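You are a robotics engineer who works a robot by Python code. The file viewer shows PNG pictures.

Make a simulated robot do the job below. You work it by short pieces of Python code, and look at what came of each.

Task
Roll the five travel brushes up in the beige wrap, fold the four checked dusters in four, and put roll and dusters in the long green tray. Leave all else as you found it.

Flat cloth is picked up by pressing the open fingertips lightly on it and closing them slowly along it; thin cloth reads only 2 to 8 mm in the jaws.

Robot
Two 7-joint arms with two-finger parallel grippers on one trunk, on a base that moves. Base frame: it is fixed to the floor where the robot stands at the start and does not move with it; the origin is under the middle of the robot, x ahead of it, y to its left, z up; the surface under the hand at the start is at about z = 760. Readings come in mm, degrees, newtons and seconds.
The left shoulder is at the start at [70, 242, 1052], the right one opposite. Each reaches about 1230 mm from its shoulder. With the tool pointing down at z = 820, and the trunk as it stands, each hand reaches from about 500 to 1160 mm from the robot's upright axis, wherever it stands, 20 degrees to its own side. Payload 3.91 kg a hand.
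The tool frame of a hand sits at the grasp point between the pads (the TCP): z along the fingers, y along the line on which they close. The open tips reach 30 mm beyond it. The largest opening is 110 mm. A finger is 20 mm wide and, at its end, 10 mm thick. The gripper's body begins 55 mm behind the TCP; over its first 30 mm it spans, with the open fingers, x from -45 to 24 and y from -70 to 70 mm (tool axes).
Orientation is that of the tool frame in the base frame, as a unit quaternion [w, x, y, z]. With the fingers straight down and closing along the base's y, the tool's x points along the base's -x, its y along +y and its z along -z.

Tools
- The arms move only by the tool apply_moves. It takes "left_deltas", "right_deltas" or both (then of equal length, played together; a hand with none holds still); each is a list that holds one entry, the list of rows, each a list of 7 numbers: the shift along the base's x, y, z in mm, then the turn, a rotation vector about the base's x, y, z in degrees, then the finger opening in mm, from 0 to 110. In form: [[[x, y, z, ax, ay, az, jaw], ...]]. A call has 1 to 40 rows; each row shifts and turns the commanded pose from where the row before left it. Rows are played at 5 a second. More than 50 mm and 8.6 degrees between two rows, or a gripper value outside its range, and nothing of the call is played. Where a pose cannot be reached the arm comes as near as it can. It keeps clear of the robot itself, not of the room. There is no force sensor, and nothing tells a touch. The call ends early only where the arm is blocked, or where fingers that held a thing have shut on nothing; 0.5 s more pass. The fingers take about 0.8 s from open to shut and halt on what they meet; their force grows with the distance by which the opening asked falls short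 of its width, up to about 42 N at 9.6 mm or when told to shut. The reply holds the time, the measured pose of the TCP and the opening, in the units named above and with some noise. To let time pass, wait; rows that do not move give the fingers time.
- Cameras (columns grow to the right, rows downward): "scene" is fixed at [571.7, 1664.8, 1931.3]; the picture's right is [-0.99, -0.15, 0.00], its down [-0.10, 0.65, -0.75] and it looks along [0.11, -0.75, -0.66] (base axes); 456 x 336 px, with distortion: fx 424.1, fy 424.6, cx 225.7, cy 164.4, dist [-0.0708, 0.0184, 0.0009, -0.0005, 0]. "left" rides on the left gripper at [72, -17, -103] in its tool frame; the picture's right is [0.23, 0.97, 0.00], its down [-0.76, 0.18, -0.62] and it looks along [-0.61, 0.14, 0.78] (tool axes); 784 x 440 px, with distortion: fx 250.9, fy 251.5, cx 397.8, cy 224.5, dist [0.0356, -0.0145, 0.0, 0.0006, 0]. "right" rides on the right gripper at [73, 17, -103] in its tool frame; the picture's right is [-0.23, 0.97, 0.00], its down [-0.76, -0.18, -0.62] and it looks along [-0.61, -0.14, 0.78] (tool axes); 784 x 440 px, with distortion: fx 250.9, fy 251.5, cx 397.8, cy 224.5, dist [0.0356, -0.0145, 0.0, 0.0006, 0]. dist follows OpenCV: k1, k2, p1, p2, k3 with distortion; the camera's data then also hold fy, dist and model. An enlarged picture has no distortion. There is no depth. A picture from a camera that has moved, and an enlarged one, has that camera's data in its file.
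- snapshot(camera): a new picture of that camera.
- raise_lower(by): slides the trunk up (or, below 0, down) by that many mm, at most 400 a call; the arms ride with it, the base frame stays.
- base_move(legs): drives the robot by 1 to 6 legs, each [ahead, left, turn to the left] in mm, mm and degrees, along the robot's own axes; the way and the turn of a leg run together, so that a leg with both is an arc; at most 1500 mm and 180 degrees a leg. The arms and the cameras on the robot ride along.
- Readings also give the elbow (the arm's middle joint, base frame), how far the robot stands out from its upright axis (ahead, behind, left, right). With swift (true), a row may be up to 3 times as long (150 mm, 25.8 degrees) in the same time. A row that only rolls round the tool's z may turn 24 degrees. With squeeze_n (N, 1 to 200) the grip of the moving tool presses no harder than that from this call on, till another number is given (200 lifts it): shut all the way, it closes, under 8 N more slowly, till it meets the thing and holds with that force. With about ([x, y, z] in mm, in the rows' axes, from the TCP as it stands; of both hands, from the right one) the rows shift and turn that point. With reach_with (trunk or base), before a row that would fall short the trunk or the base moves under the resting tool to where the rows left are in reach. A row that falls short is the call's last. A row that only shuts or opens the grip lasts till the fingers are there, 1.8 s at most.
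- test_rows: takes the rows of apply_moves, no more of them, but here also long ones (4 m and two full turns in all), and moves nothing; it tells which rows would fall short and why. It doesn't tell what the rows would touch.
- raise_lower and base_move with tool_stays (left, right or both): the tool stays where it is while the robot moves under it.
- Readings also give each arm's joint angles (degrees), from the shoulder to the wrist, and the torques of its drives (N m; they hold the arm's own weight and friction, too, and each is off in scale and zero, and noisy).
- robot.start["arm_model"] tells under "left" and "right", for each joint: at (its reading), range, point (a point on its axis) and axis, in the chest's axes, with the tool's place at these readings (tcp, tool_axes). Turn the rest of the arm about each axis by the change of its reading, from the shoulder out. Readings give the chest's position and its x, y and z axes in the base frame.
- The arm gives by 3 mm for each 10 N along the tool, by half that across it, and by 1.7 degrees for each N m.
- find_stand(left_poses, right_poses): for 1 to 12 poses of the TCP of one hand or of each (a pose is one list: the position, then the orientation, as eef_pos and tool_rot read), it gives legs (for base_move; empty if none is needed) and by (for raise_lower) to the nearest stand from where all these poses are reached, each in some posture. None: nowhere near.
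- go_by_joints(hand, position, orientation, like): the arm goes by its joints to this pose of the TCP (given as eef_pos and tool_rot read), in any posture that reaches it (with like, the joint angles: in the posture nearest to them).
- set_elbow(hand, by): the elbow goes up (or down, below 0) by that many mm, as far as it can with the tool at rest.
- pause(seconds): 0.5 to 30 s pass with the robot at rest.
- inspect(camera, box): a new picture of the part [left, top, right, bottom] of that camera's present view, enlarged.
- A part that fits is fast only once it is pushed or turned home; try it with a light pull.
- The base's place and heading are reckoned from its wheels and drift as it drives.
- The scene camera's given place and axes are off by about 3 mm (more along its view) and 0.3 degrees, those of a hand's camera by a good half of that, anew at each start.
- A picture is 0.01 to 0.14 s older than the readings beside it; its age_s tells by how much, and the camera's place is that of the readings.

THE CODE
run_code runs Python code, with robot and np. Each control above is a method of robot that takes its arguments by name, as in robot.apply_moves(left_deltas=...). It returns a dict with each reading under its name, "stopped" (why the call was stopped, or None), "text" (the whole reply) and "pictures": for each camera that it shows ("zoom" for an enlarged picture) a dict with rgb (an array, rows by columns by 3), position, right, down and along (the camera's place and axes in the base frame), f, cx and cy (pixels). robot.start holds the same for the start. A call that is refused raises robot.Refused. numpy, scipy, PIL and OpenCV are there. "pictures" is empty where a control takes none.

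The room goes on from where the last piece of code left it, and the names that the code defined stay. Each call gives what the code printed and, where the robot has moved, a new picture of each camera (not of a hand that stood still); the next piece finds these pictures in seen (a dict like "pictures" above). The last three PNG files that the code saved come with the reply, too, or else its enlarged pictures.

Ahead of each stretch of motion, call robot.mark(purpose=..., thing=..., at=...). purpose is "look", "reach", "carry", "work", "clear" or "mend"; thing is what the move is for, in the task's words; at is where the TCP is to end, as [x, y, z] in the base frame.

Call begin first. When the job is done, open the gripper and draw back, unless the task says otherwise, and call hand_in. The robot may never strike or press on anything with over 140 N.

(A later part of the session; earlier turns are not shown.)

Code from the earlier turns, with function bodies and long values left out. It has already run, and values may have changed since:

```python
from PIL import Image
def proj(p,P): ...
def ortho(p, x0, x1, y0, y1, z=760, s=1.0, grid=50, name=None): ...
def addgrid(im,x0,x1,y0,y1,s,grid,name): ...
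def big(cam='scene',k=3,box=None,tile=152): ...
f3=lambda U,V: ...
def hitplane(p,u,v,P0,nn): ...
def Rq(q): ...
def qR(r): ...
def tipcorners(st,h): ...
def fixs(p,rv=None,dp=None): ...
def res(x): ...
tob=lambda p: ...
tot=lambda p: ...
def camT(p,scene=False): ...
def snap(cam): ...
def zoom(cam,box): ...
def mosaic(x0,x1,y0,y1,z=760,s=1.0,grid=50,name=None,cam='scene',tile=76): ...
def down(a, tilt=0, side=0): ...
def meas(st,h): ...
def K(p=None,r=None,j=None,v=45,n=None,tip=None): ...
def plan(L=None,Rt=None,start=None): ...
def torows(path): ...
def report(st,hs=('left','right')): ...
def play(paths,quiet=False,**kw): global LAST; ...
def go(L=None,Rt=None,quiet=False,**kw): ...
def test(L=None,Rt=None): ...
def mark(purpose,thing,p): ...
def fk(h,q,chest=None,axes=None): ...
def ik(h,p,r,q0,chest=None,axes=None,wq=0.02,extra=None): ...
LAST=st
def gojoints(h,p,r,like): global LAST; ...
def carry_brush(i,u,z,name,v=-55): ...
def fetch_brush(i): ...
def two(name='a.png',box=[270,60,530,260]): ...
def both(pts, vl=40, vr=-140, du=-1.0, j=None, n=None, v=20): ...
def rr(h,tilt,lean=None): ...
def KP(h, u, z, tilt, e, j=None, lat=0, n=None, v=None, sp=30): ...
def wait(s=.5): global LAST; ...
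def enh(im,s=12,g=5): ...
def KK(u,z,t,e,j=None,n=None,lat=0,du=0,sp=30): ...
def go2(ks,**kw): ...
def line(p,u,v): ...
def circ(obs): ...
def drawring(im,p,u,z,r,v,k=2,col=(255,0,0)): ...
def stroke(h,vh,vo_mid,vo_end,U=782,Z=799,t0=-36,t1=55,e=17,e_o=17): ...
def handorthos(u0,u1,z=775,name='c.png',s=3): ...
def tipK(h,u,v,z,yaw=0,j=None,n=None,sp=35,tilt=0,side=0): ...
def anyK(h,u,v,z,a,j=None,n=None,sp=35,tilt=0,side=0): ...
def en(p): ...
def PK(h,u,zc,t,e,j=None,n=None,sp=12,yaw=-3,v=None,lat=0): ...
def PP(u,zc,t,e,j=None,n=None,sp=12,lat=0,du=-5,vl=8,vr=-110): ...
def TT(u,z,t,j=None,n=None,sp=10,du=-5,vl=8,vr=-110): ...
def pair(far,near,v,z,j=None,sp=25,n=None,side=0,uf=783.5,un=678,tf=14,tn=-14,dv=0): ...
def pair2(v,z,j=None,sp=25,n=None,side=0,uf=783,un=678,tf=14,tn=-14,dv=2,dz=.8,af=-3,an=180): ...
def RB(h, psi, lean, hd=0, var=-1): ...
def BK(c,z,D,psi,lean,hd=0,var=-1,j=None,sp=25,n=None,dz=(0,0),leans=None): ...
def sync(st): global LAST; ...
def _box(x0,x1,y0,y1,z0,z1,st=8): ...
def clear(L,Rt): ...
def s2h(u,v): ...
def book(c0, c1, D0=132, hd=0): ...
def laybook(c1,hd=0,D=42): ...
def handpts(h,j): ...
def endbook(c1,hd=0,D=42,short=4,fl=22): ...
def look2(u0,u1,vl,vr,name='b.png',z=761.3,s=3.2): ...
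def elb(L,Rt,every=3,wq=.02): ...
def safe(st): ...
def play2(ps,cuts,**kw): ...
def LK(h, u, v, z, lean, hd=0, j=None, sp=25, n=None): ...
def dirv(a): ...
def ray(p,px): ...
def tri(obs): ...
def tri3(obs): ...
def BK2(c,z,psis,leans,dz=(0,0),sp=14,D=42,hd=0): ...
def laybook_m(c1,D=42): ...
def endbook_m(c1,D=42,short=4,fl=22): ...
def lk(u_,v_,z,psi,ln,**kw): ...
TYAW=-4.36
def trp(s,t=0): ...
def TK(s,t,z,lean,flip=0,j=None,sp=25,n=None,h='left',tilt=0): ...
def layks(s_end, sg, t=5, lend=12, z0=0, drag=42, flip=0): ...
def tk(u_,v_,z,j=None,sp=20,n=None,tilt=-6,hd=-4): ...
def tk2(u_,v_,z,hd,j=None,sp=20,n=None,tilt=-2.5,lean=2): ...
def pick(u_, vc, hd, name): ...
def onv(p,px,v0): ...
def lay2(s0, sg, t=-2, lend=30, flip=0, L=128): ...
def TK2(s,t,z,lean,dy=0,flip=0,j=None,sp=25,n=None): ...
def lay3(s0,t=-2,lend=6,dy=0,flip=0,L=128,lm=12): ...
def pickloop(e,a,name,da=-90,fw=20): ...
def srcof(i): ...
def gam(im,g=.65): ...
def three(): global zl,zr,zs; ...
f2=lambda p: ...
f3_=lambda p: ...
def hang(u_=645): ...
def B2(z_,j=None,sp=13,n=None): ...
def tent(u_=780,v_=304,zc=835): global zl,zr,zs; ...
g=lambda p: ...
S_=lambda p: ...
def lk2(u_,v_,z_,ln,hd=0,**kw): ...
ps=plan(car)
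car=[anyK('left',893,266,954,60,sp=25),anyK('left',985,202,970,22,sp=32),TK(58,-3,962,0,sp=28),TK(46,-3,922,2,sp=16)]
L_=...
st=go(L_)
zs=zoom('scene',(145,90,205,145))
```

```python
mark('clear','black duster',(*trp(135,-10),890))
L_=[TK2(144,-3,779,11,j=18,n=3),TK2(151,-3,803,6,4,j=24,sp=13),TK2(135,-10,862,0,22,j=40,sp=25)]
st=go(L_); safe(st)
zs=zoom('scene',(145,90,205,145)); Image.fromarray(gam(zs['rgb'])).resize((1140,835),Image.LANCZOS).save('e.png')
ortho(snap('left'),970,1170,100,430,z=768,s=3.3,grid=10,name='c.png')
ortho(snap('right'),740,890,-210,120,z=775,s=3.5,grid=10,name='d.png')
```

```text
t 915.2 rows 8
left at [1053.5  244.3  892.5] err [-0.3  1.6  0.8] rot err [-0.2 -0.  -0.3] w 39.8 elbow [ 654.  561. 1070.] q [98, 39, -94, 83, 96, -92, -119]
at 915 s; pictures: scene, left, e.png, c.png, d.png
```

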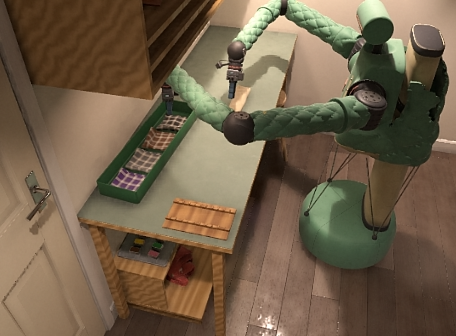

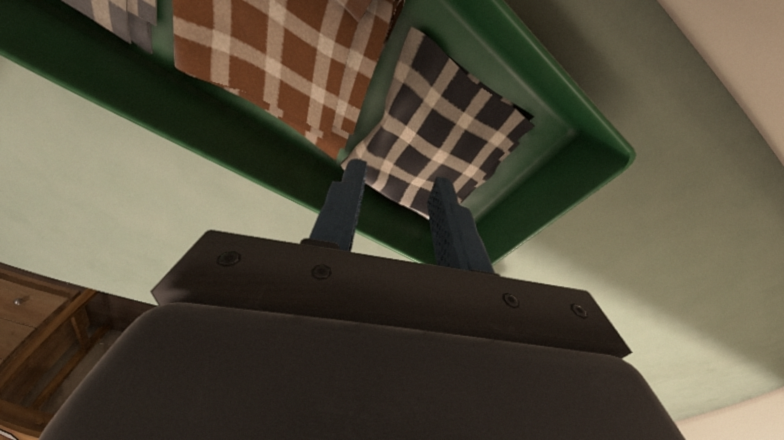

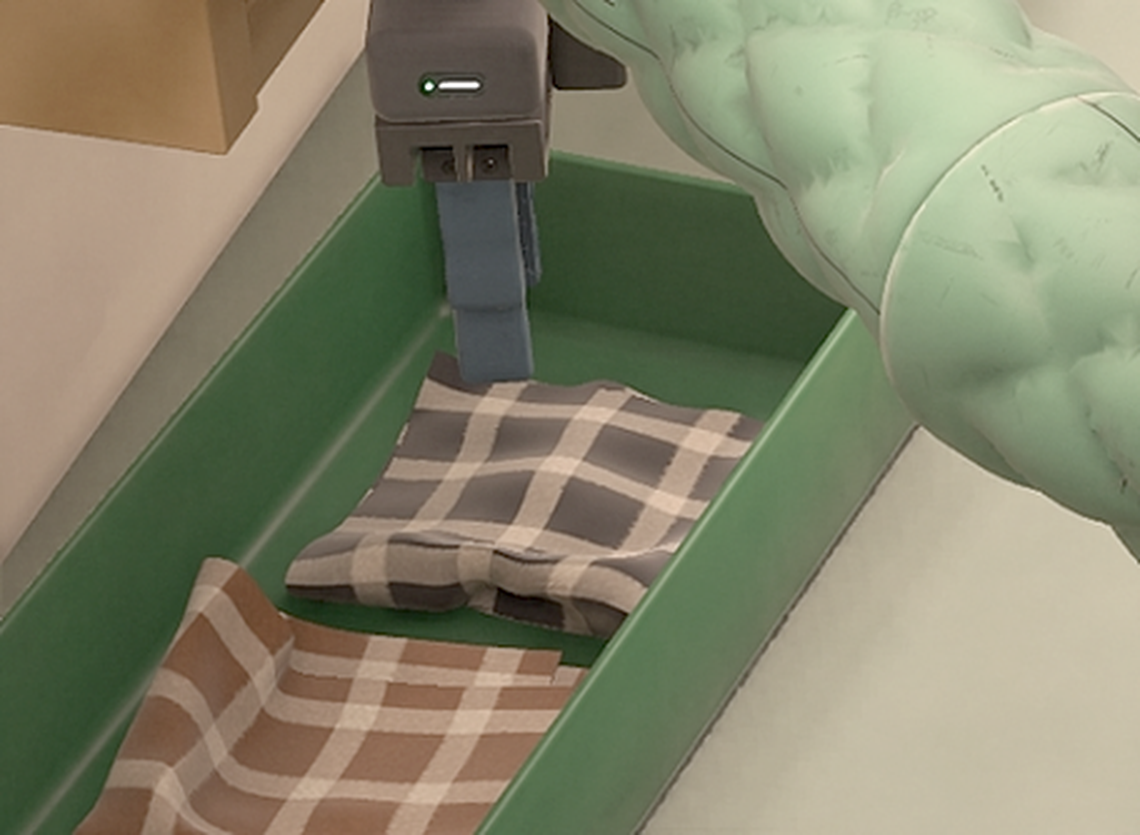

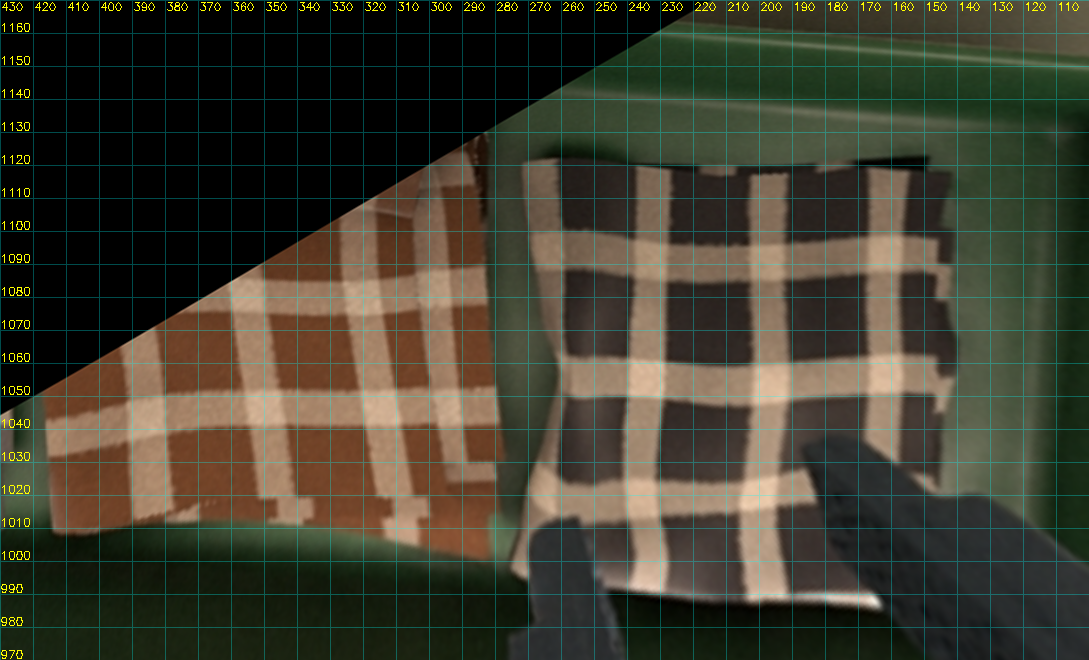

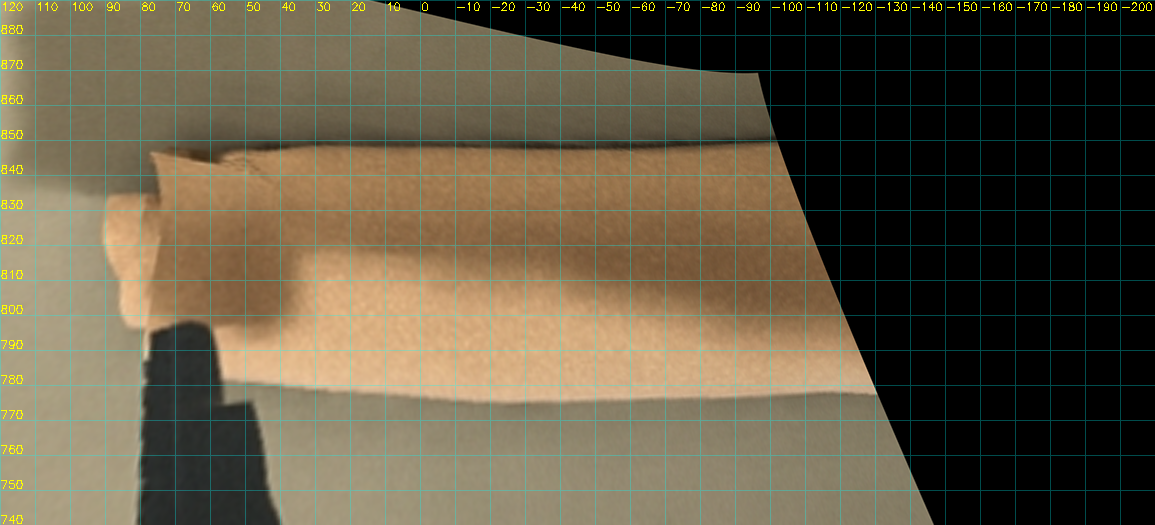

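```python
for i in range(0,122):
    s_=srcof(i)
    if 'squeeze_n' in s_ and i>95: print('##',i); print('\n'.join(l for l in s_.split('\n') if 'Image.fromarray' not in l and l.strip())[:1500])
cr_=(812.5,-52)
L_=[anyK('left',965,170,868,45,j=60,sp=42),anyK('left',860,55,852,78,j=84,sp=40),anyK('left',812.5,8,812,90,j=90,sp=25)]
R_=[anyK('right',818,-15,858,-35,j=55,sp=40,side=-16),anyK('right',814,-88,848,-78,j=84,sp=40,side=-4),anyK('right',812.5,-112,812,-90,j=90,sp=25)]
test(L_,R_); clear(L_,R_); elb(L_,R_,every=4)
```

```text
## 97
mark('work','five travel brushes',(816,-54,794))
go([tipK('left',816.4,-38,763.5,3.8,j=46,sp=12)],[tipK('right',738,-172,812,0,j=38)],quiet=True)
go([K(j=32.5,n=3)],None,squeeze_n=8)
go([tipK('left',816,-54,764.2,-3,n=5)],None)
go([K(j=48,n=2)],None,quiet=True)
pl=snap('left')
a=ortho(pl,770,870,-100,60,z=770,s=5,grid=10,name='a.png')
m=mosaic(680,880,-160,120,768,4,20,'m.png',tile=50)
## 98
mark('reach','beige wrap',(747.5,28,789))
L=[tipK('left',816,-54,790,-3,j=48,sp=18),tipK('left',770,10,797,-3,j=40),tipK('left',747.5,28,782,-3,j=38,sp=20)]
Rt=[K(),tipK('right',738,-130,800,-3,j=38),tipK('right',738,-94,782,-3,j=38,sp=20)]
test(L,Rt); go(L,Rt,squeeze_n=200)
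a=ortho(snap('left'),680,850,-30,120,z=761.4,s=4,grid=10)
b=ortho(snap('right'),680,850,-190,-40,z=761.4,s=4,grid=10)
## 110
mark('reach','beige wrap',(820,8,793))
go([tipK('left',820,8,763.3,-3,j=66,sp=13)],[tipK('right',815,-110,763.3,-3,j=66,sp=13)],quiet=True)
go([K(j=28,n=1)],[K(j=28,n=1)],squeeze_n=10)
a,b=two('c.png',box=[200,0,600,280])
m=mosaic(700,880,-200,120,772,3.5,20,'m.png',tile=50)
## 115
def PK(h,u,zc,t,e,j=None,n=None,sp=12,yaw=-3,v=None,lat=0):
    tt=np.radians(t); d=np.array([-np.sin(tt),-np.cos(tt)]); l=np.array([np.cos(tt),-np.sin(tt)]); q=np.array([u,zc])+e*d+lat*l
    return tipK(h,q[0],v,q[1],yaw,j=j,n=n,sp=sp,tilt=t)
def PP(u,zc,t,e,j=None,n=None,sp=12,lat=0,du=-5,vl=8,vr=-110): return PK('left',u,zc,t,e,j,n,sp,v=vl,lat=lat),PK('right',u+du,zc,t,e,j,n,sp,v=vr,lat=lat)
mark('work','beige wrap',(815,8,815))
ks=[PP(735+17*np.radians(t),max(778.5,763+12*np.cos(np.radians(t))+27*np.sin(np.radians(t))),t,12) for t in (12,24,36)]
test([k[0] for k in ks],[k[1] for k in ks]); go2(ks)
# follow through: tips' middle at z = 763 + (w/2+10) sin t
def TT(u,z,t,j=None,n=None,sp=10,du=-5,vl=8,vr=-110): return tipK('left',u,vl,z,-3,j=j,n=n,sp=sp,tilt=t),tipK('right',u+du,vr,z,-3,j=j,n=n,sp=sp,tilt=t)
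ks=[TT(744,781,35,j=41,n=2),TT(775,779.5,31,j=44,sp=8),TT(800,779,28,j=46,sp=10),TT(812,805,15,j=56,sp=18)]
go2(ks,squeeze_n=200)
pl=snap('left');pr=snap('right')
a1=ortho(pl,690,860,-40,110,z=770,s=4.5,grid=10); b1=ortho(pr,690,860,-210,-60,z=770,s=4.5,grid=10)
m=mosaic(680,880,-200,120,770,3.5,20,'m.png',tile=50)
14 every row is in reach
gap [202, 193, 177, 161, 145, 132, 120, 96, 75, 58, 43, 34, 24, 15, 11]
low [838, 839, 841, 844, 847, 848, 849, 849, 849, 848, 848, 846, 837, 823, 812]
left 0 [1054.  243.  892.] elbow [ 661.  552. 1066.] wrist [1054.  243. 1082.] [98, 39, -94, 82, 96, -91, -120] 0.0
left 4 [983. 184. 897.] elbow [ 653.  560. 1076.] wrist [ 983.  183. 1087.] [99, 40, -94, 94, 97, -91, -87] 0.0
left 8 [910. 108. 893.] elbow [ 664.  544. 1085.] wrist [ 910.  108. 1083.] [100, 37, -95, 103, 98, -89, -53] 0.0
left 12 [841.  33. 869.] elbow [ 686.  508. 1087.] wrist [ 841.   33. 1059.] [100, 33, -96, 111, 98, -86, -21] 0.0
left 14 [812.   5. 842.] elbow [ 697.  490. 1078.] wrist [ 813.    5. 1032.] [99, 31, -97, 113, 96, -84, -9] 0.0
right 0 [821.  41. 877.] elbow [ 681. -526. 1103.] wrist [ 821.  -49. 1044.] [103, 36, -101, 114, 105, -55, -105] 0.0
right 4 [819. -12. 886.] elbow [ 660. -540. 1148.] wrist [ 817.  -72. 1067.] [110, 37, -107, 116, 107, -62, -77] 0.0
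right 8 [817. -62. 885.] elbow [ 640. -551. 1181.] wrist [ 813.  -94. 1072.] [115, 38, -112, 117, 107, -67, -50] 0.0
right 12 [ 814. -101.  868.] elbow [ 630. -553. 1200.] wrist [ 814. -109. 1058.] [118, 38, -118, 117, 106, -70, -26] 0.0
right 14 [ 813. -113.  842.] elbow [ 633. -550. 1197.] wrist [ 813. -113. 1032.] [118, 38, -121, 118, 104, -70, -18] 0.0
at 915 s; pictures: scene
```

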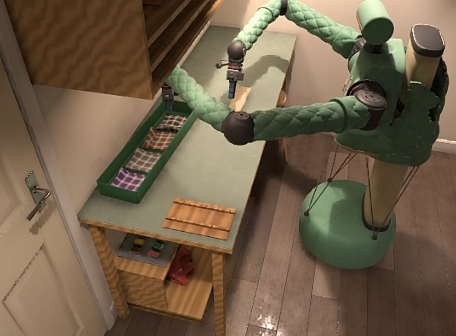

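```python
L_[-1]=anyK('left',812.5,10,812,90,j=90,sp=25); R_[-1]=anyK('right',812.5,-114,812,-90,j=90,sp=25)
mark('reach','roll',(812.5,10,842))
st=play2(plan(L_,R_),[8])
def RK(c,z_,hd=0,j=None,sp=25,n=None): return BK(c,z_,124,0,0,hd,j=j,sp=sp,n=n)
ks=[RK(cr_,763),RK(cr_,800),RK((830,-30),880),RK((930,120),905,-2),RK(trp(162,15),895,TYAW),RK(trp(162,15),830,TYAW),RK(trp(162,0),780,TYAW)]
test([k[0] for k in ks],[k[1] for k in ks]); elb([k[0] for k in ks],[k[1] for k in ks],every=4)
a1=ortho(snap('left'),740,890,-40,120,z=772,s=3.6,grid=10); b1=ortho(snap('right'),740,890,-220,-60,z=772,s=3.6,grid=10)
Image.fromarray(np.hstack([a1,b1])).save('b.png')
sc=snap('scene'); uv=proj(sc,np.array([[812,70,775.]]))[0]
zs=zoom('scene',(uv[0]-18,uv[1]-14,uv[0]+18,uv[1]+12)); Image.fromarray(gam(zs['rgb'],.9)).resize((1140,835),Image.LANCZOS).save('e.png')
```

```text
t 917.8 rows 8
left at [909.2 110.  893.4] err [-1.   1.9  0.3] rot err [ 0.2 -0.4 -0. ] w 71.7 elbow [ 659.  549. 1088.] q [101, 38, -95, 105, 98, -90, -52]
right at [816.3 -60.6 884.4] err [-0.4  0.4 -0.2] rot err [-0.3  0.1 -0.2] w 70.0 elbow [ 633. -551. 1186.] q [116, 39, -112, 118, 106, -67, -49]
t 919.9 rows 6
left at [811.5   8.2 841.6] err [-1.   0.8 -0.1] rot err [ 0.3 -0.1 -0.4] w 91.1 elbow [ 694.  494. 1082.] q [99, 31, -97, 114, 96, -85, -8]
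right at [ 813.1 -114.9  841.8] err [-0.1  0.4 -0.4] rot err [ 0.1  0.2 -0.2] w 91.1 elbow [ 624. -552. 1203.] q [119, 39, -121, 119, 104, -70, -18]
28 every row is in reach
left 0 [812.   7. 842.] elbow [ 695.  492. 1078.] wrist [ 813.    7. 1032.] [99, 31, -97, 113, 96, -84, -9] 0.0
left 4 [813.   8. 842.] elbow [ 695.  492. 1078.] wrist [ 813.    8. 1032.] [99, 31, -97, 113, 96, -84, -10] 0.0
left 8 [839.  42. 916.] elbow [ 676.  515. 1110.] wrist [ 839.   42. 1106.] [103, 34, -94, 110, 101, -89, -15] 0.0
left 12 [893. 126. 932.] elbow [ 645.  561. 1106.] wrist [ 893.  126. 1122.] [103, 40, -94, 105, 101, -91, -27] 0.0
left 16 [961. 211. 934.] elbow [ 628.  584. 1097.] wrist [ 961.  211. 1124.] [103, 43, -95, 96, 100, -92, -40] 0.0
left 20 [1050.  298.  931.] elbow [ 636.  577. 1089.] wrist [1050.  298. 1121.] [101, 42, -96, 81, 98, -93, -55] 0.0
left 24 [1085.  330.  914.] elbow [ 646.  567. 1080.] wrist [1086.  329. 1104.] [100, 41, -96, 74, 97, -92, -62] 0.0
left 28 [1071.  331.  810.] elbow [ 639.  582. 1036.] wrist [1071.  331. 1000.] [94, 43, -98, 78, 94, -86, -60] 0.0
right 0 [ 813. -115.  842.] elbow [ 632. -552. 1197.] wrist [ 813. -115. 1032.] [118, 38, -121, 118, 104, -70, -18] 0.0
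right 4 [ 814. -115.  843.] elbow [ 632. -551. 1198.] wrist [ 814. -115. 1033.] [118, 38, -121, 118, 104, -70, -18] 0.0
right 8 [839. -81. 916.] elbow [ 637. -522. 1229.] wrist [ 839.  -81. 1106.] [121, 34, -117, 112, 111, -74, -20] 0.0
right 12 [891.   3. 932.] elbow [ 680. -436. 1234.] wrist [ 891.    3. 1122.] [119, 24, -114, 101, 114, -75, -20] 0.0
right 16 [956.  89. 935.] elbow [ 716. -340. 1219.] wrist [ 956.   89. 1125.] [115, 14, -113, 86, 116, -77, -23] 0.0
right 20 [1043.  175.  932.] elbow [ 740. -220. 1177.] wrist [1043.  175. 1122.] [110, 1, -112, 63, 117, -82, -30] 0.0
right 24 [1077.  207.  914.] elbow [ 743. -164. 1146.] wrist [1077.  207. 1104.] [107, -5, -112, 51, 117, -83, -34] 0.0
right 28 [1062.  208.  810.] elbow [ 755. -173. 1102.] wrist [1062.  208. 1000.] [102, -4, -115, 56, 115, -76, -31] 0.0
at 920 s; pictures: scene, right, left, b.png, e.png
```

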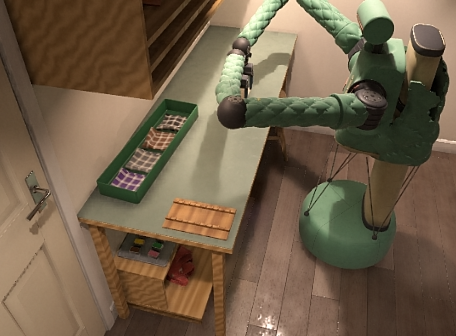

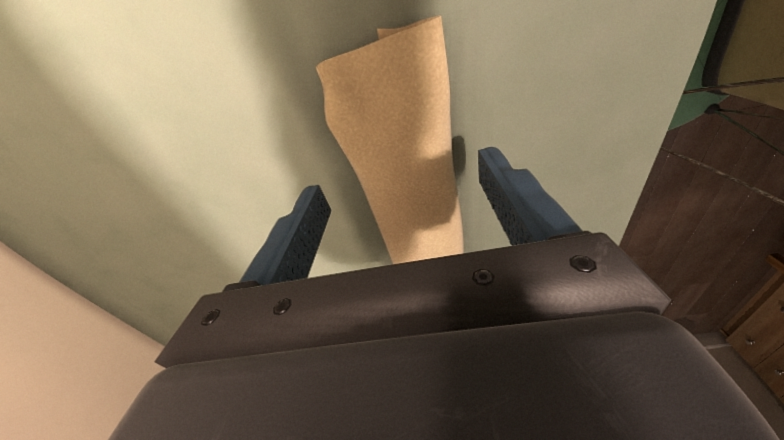

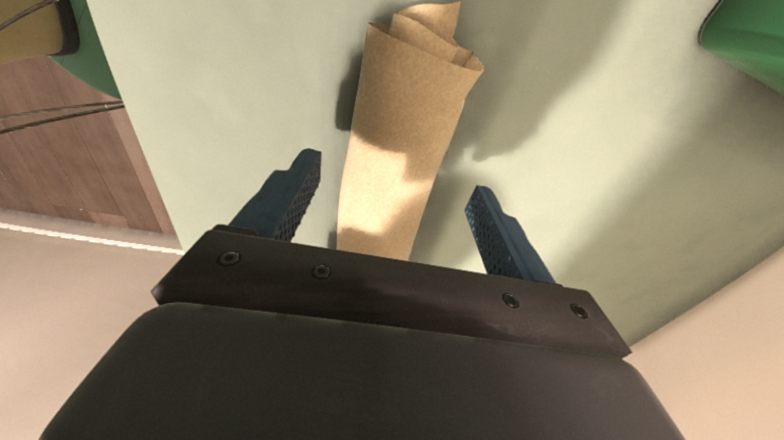

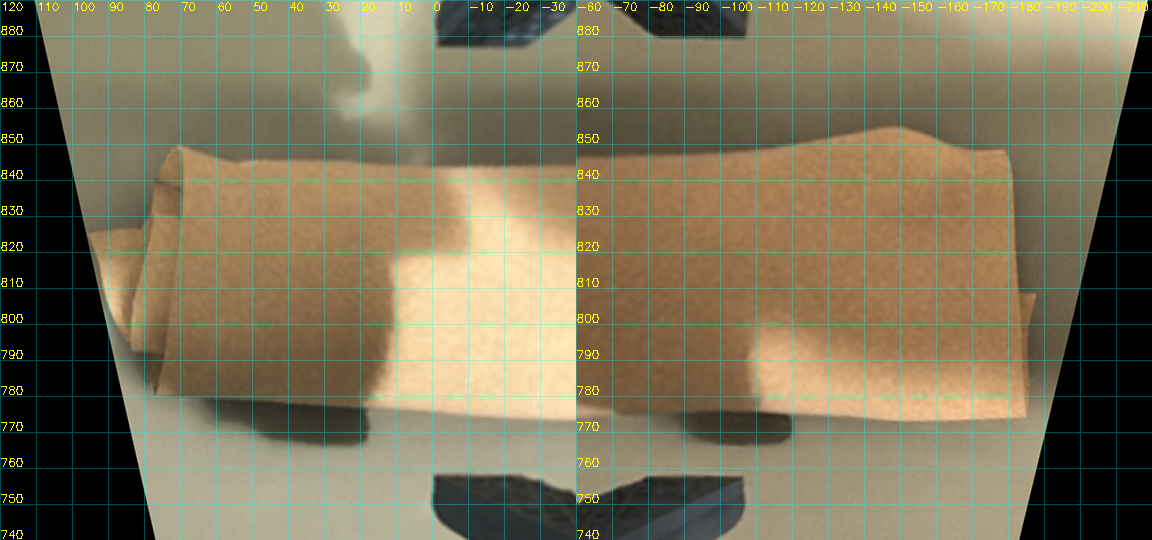

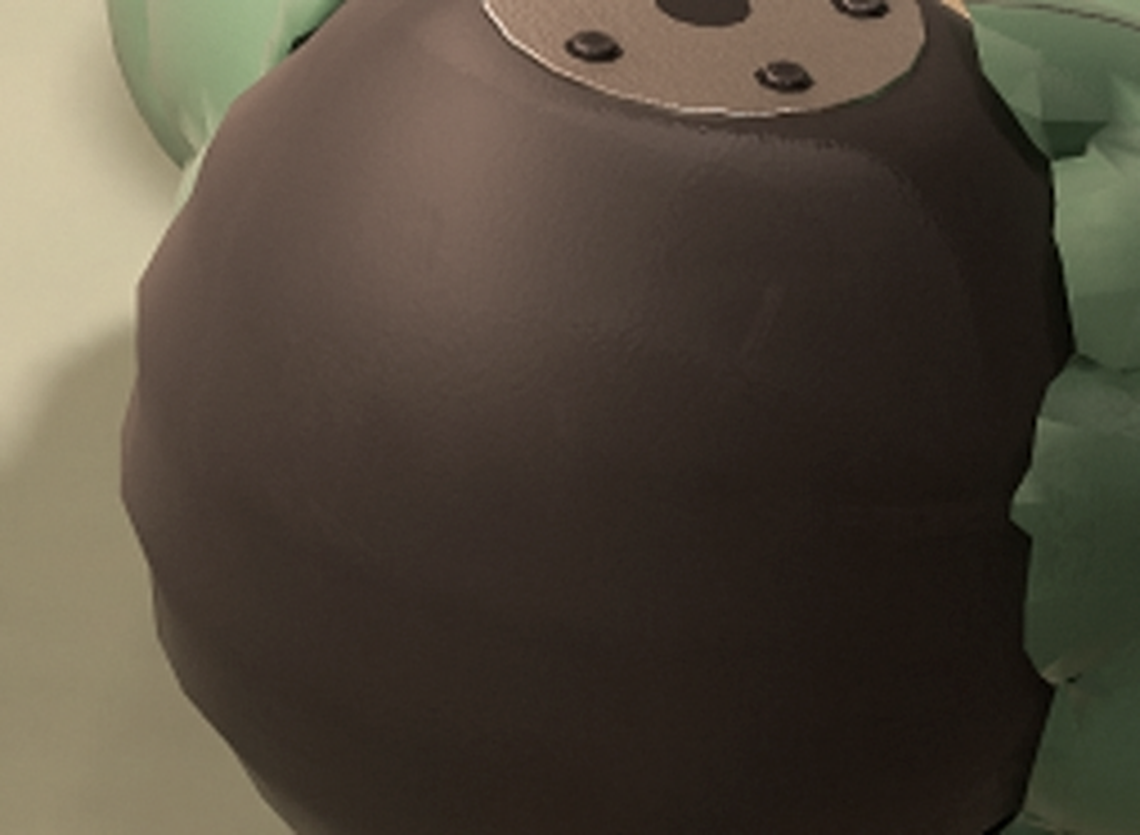

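```python
mark('reach','roll',(811,10,793))
st=go([anyK('left',811,10,763.2,90,j=86,sp=16)],[anyK('right',811.5,-114,763.2,-90,j=88,sp=16)]); safe(st)
mark('carry','roll',(811,10,793))
try:
    st=go([K(j=28,n=8)],[K(j=28,n=8)],squeeze_n=10)
except RuntimeError as e: print(e); st=LAST
Image.fromarray(zoom('left',(260,0,600,260))['rgb']).resize((1176,664),Image.LANCZOS).save('c.png')
Image.fromarray(zoom('right',(230,0,570,260))['rgb']).resize((1176,664),Image.LANCZOS).save('d.png')
```

```text
t 921.5 rows 4
left at [810.6   9.2 792.6] err [-0.4  1.8 -0.3] rot err [-0.2 -0.  -0.4] w 85.3 elbow [ 696.  496. 1056.] q [97, 31, -100, 114, 92, -82, -8]
right at [ 811.9 -114.9  792.9] err [-0.3  0.4 -0.5] rot err [ 0.1  0.2 -0.2] w 88.1 elbow [ 637. -547. 1181.] q [116, 38, -123, 119, 100, -67, -16]
t 931.6 rows 8
left at [810.    8.8 793.2] err [-1.   1.4  0.3] rot err [ 0.4 -0.1 -0.3] w 26.5 elbow [ 698.  494. 1056.] q [97, 31, -99, 114, 92, -82, -8]
right at [ 811.6 -114.4  793.2] err [-0.6  0.9 -0.2] rot err [ 0.1  0.4 -0.3] w 26.9 elbow [ 638. -547. 1179.] q [116, 38, -122, 119, 100, -67, -16]
at 932 s; pictures: scene, right, left, c.png, d.png
```

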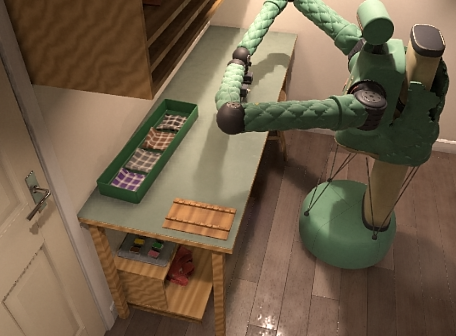

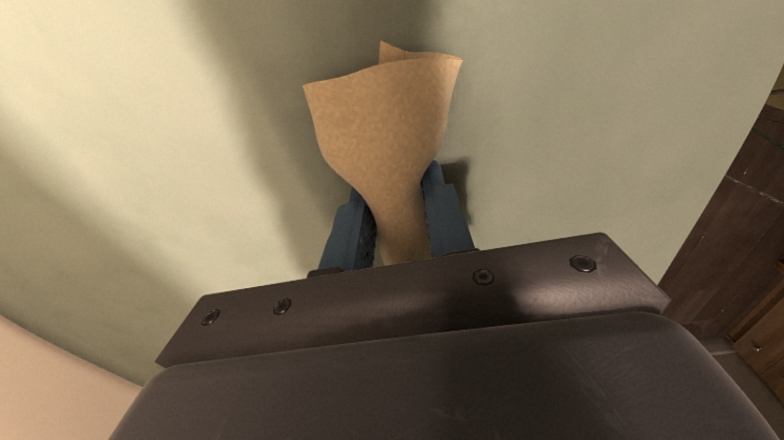

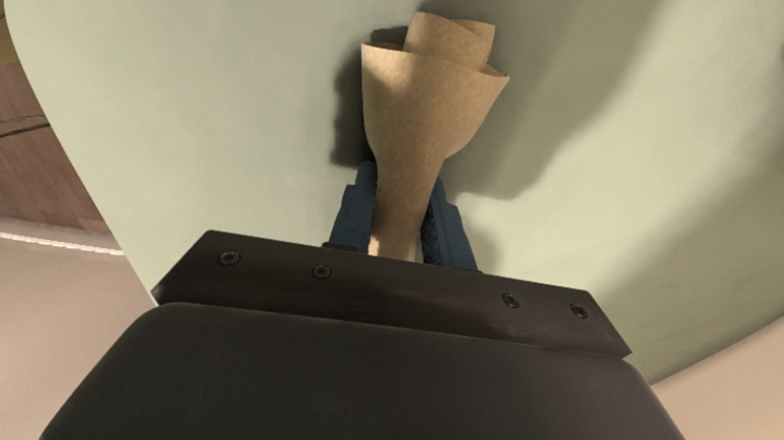

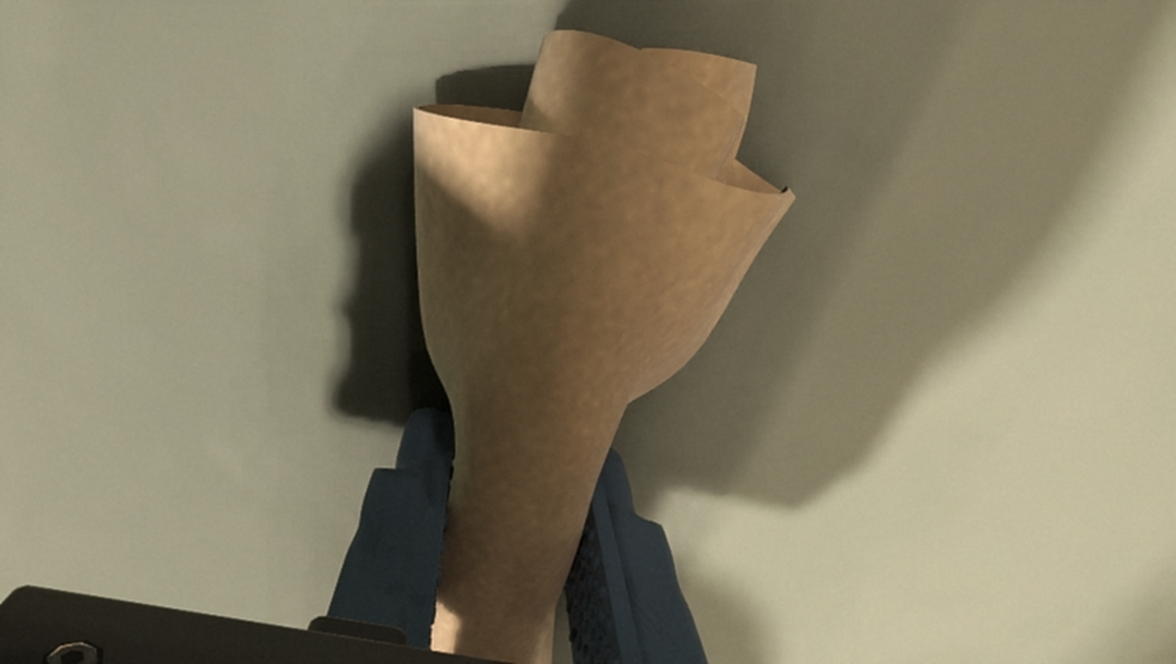

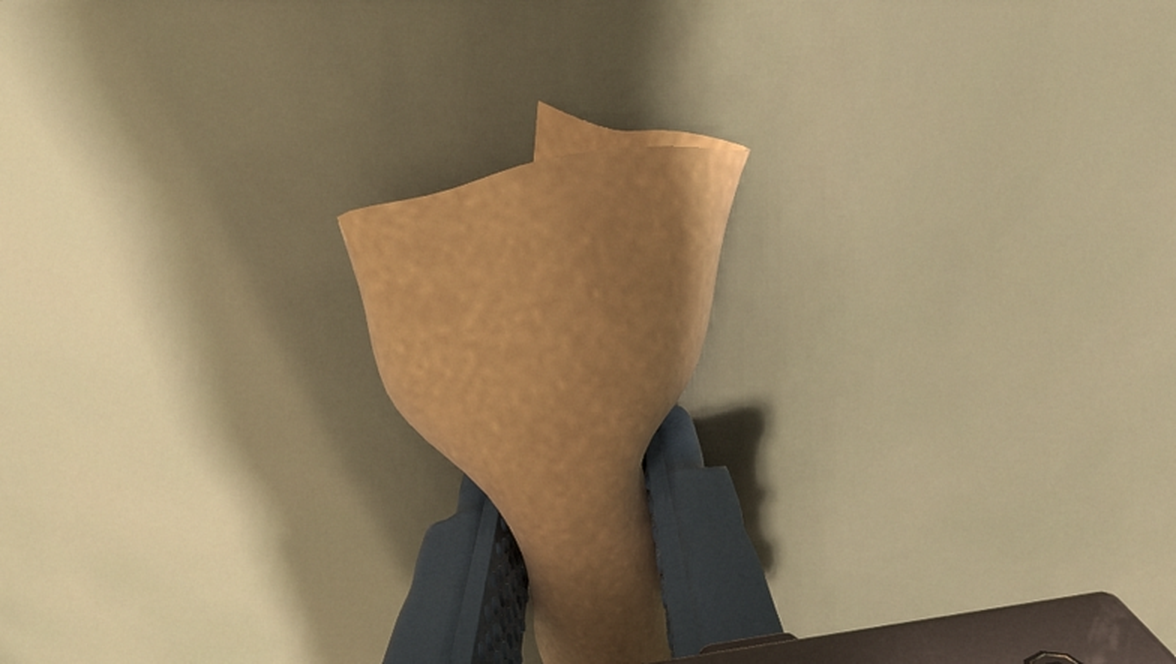

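```python
try:
    st=go([K(j=13,n=2)],[K(j=13,n=2)],squeeze_n=8)
except RuntimeError as e: print(e); st=LAST
Image.fromarray(zoom('left',(260,0,600,260))['rgb']).resize((1176,664),Image.LANCZOS).save('c.png')
Image.fromarray(zoom('right',(230,0,570,260))['rgb']).resize((1176,664),Image.LANCZOS).save('d.png')
```

```text
t 932.5 rows 2
left at [810.1   8.6 793.4] err [-0.9  1.2  0.5] rot err [ 0.3 -0.1 -0.3] w 25.2 elbow [ 698.  494. 1056.] q [97, 31, -99, 114, 92, -82, -8]
right at [ 811.2 -115.   793.3] err [-1.   0.3 -0.1] rot err [ 0.3  0.  -0.4] w 24.5 elbow [ 636. -549. 1179.] q [116, 38, -122, 119, 100, -67, -16]
at 933 s; pictures: scene, c.png, d.png
```

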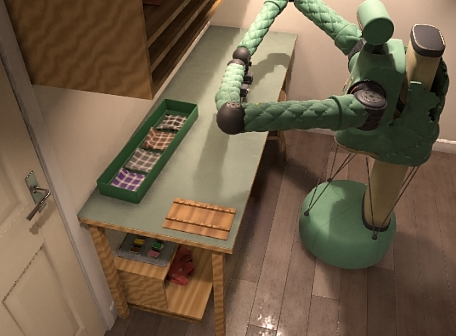

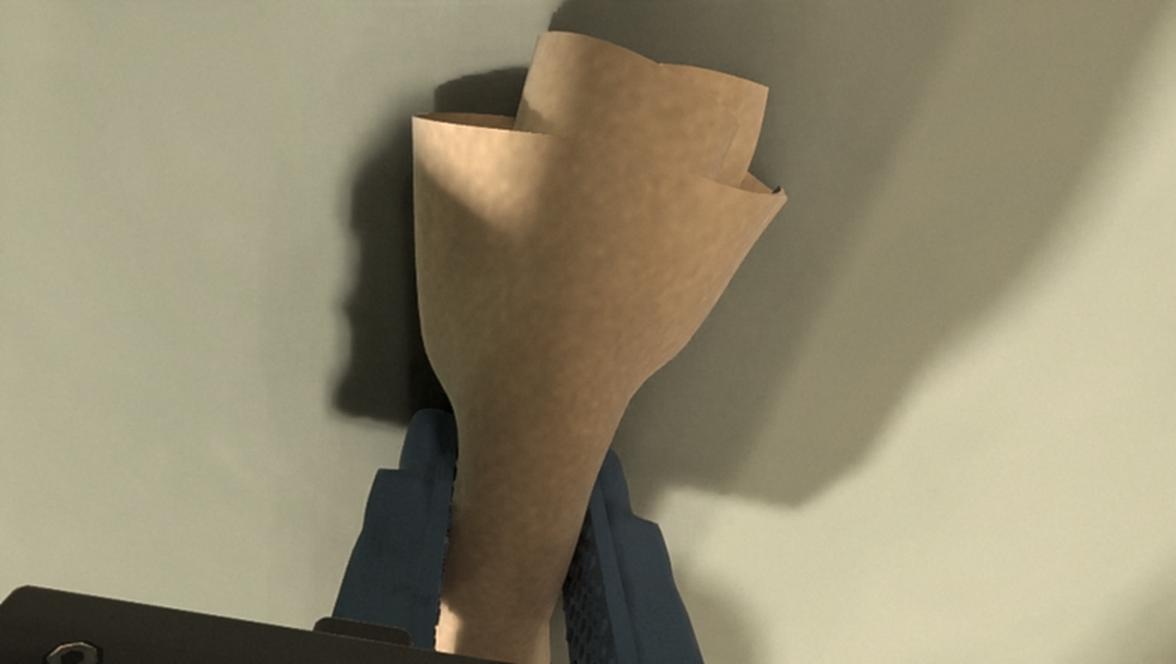

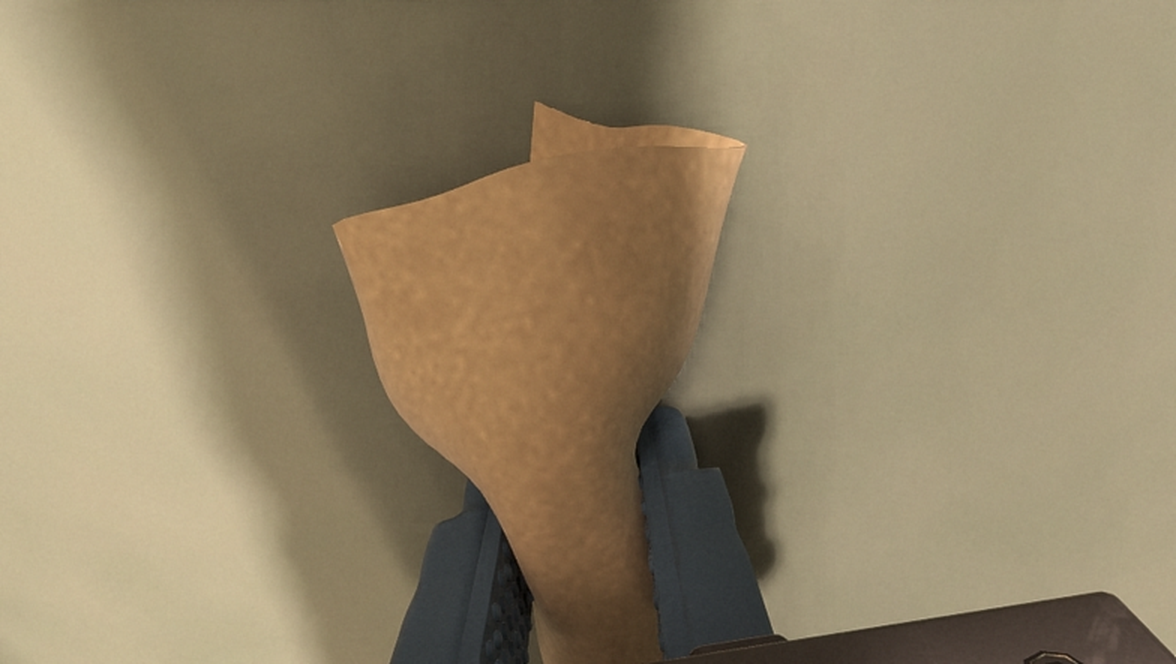

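```python
cr_=(811.2,-52)
mark('carry','roll',(*trp(220,0),808))
st=go2([RK(cr_,785,sp=9),RK((818,-44),835,sp=16)]); safe(st)
Image.fromarray(zoom('left',(260,0,600,260))['rgb']).resize((1176,664),Image.LANCZOS).save('c.png')
Image.fromarray(zoom('right',(230,0,570,260))['rgb']).resize((1176,664),Image.LANCZOS).save('d.png')
sc=snap('scene'); uv=proj(sc,np.array([[818,-20,830.]]))[0]
zs=zoom('scene',(uv[0]-34,uv[1]-26,uv[0]+34,uv[1]+30)); Image.fromarray(gam(zs['rgb'],.9)).resize((1140,835),Image.LANCZOS).save('e.png')
```

```text
t 934.5 rows 6
left at [817.4  17.1 864.2] err [-0.6  1.7 -0.5] rot err [ 0.  -0.2 -0.3] w 22.4 elbow [ 688.  503. 1091.] q [101, 32, -96, 114, 97, -86, -10]
right at [ 818.2 -106.8  864.9] err [-0.5  0.5 -0.3] rot err [-0.2 -0.1 -0. ] w 22.1 elbow [ 624. -547. 1212.] q [120, 38, -119, 118, 106, -71, -18]
at 935 s; pictures: scene, right, left, c.png, d.png, e.png
```

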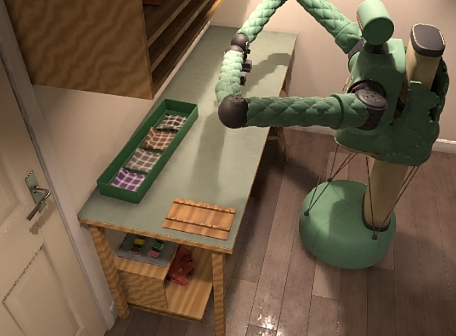

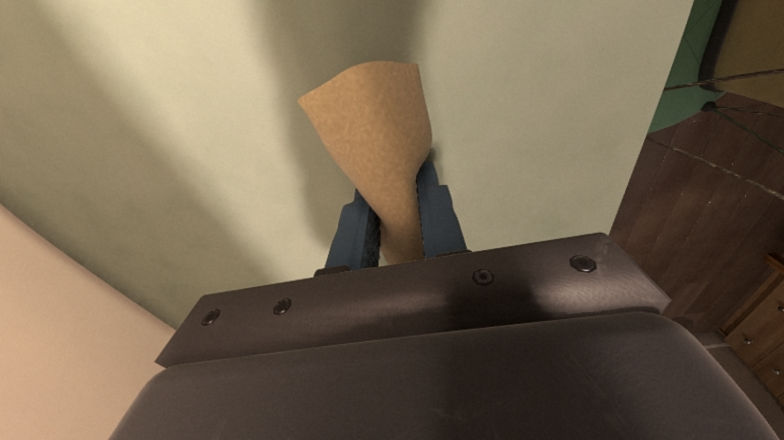

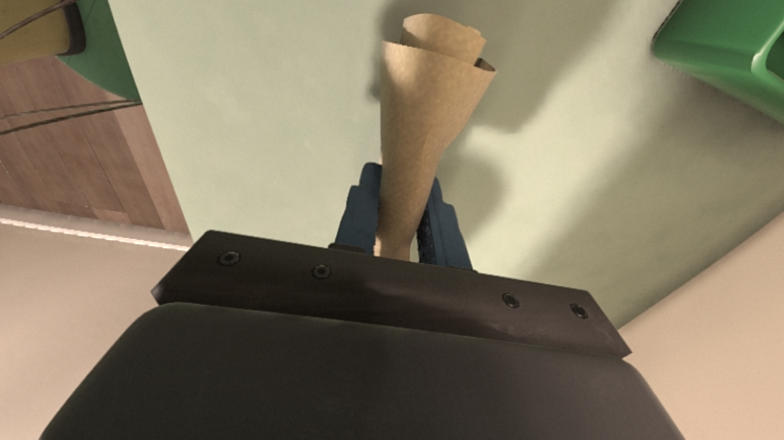

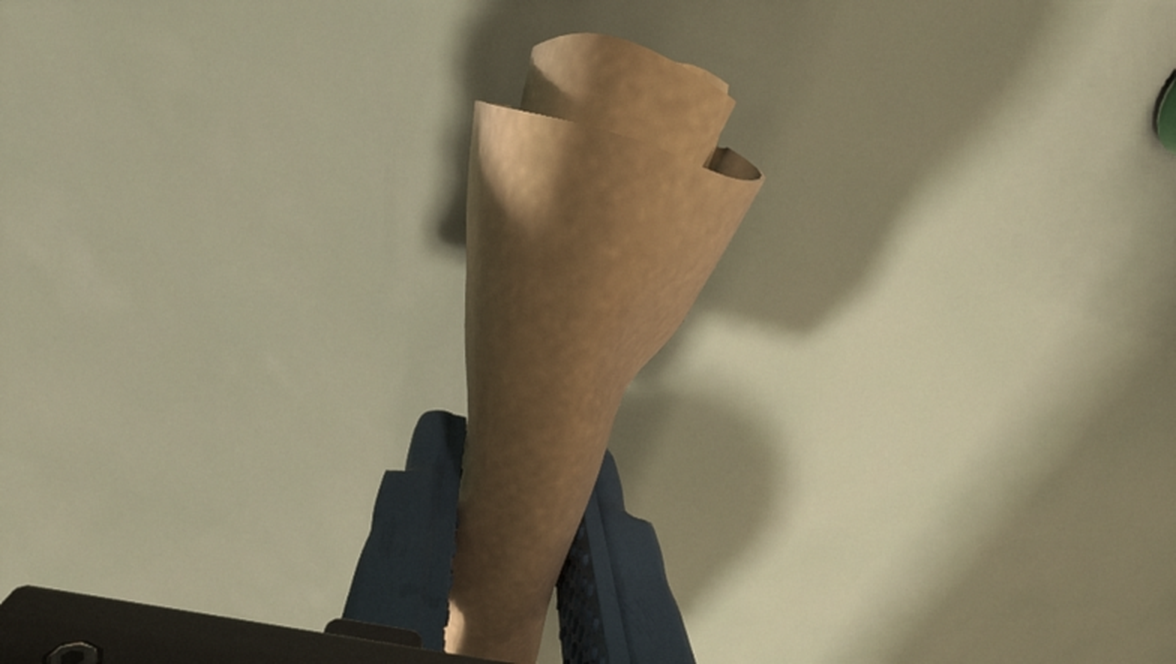

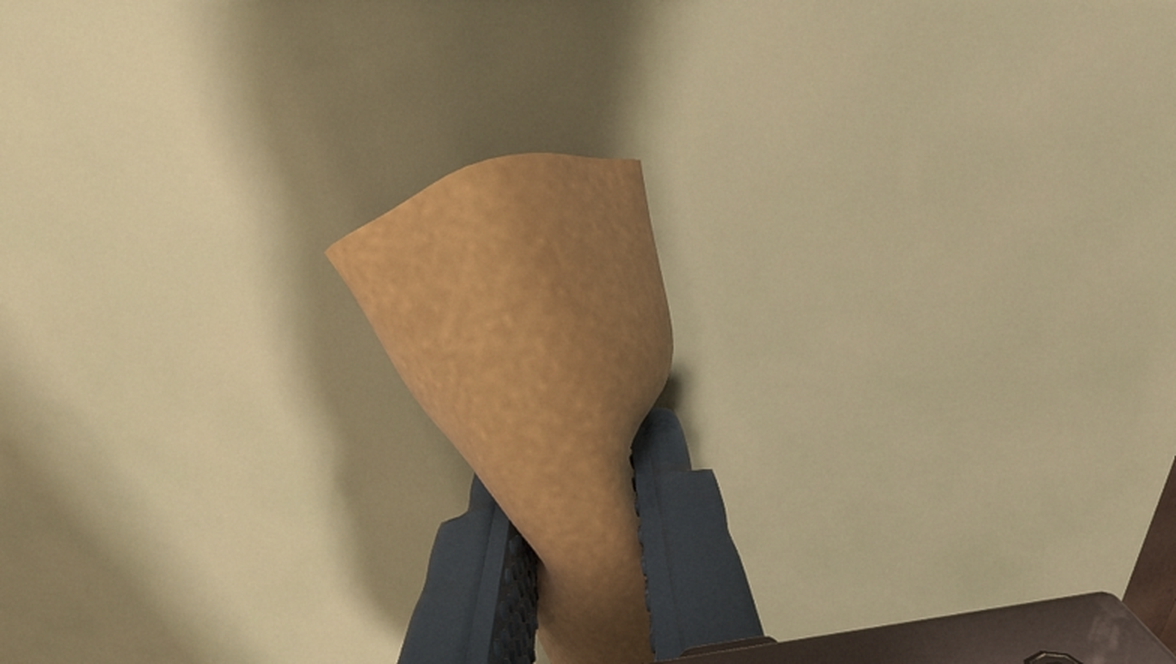

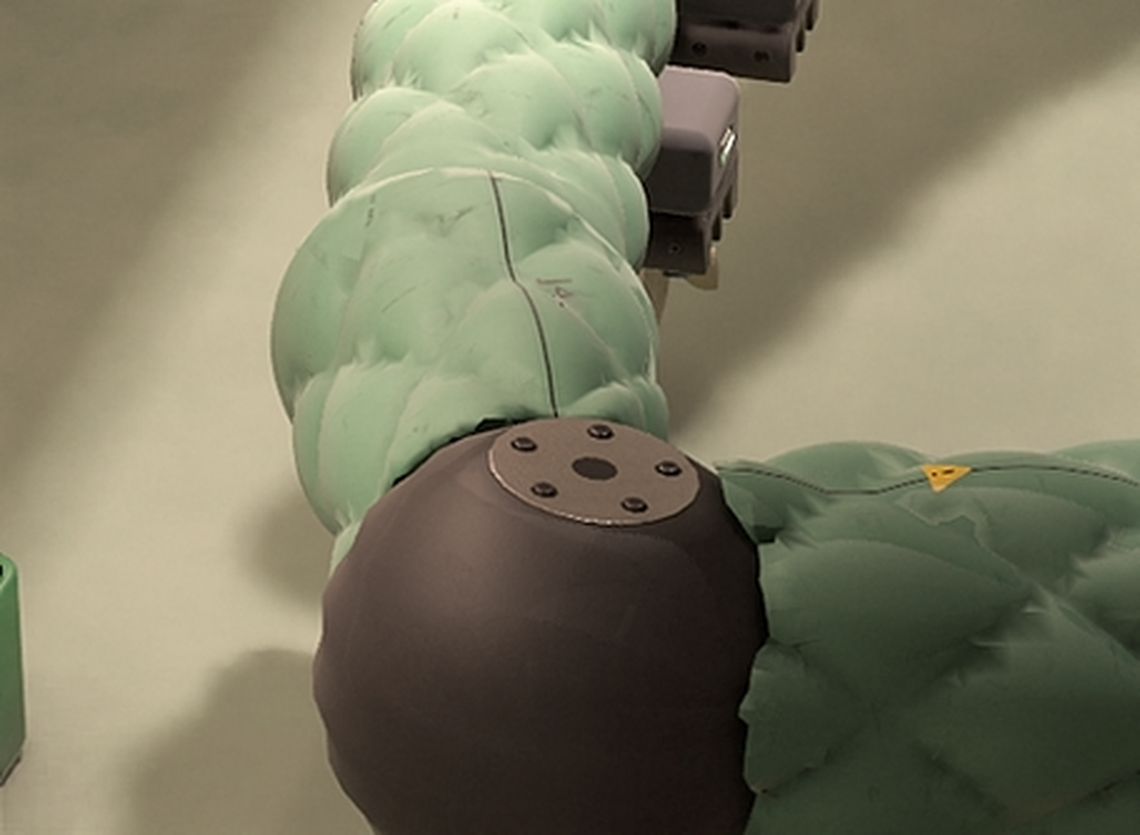

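```python
ks=[RK((845,-5),893,-.5,sp=25),RK((935,125),916,-2.5,sp=32),RK((1030,235),914,-4,sp=30),RK(trp(158,16),892,TYAW,sp=18)]
L_,R_=[k[0] for k in ks],[k[1] for k in ks]; test(L_,R_); clear(L_,R_)
st=play2(plan(L_,R_),[9])
Image.fromarray(zoom('left',(240,0,620,260))['rgb']).resize((1176,664),Image.LANCZOS).save('c.png')
Image.fromarray(zoom('right',(200,0,580,260))['rgb']).resize((1176,664),Image.LANCZOS).save('d.png')
zs=zoom('scene',(130,70,205,150)); Image.fromarray(gam(zs['rgb'],.9)).resize((1140,835),Image.LANCZOS).save('e.png')
```

```text
17 every row is in reach
gap [15, 15, 15, 15, 15, 15, 15, 15, 15, 15, 15, 15, 15, 15, 15, 15, 15, 15]
low [835, 852, 875, 892, 899, 905, 911, 914, 916, 916, 915, 915, 915, 914, 912, 905, 897, 892]
t 938.2 rows 9
left at [951.1 204.6 944.4] err [-0.3  2.9 -1.3] rot err [-0.1 -0.1 -0.3] w 22.4 elbow [ 624.  590. 1106.] q [104, 43, -94, 99, 100, -93, -38]
right at [946.3  80.8 944.7] err [ 0.2  1.7 -1.5] rot err [-0.3 -0.   0. ] w 21.4 elbow [ 702. -354. 1237.] q [117, 16, -112, 90, 116, -77, -21]
t 940.7 rows 8
left at [1086.   328.   920.1] err [-0.2  2.4 -1.6] rot err [ 0.  -0.3 -0.2] w 22.1 elbow [ 640.  576. 1087.] q [101, 41, -96, 76, 97, -93, -60]
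right at [1078.5  204.9  920.2] err [ 1.1  1.7 -2. ] rot err [-0.2  0.2  0.1] w 21.4 elbow [ 741. -178. 1161.] q [108, -2, -111, 55, 117, -83, -33]
at 941 s; pictures: scene, right, left, c.png, d.png, e.png
```

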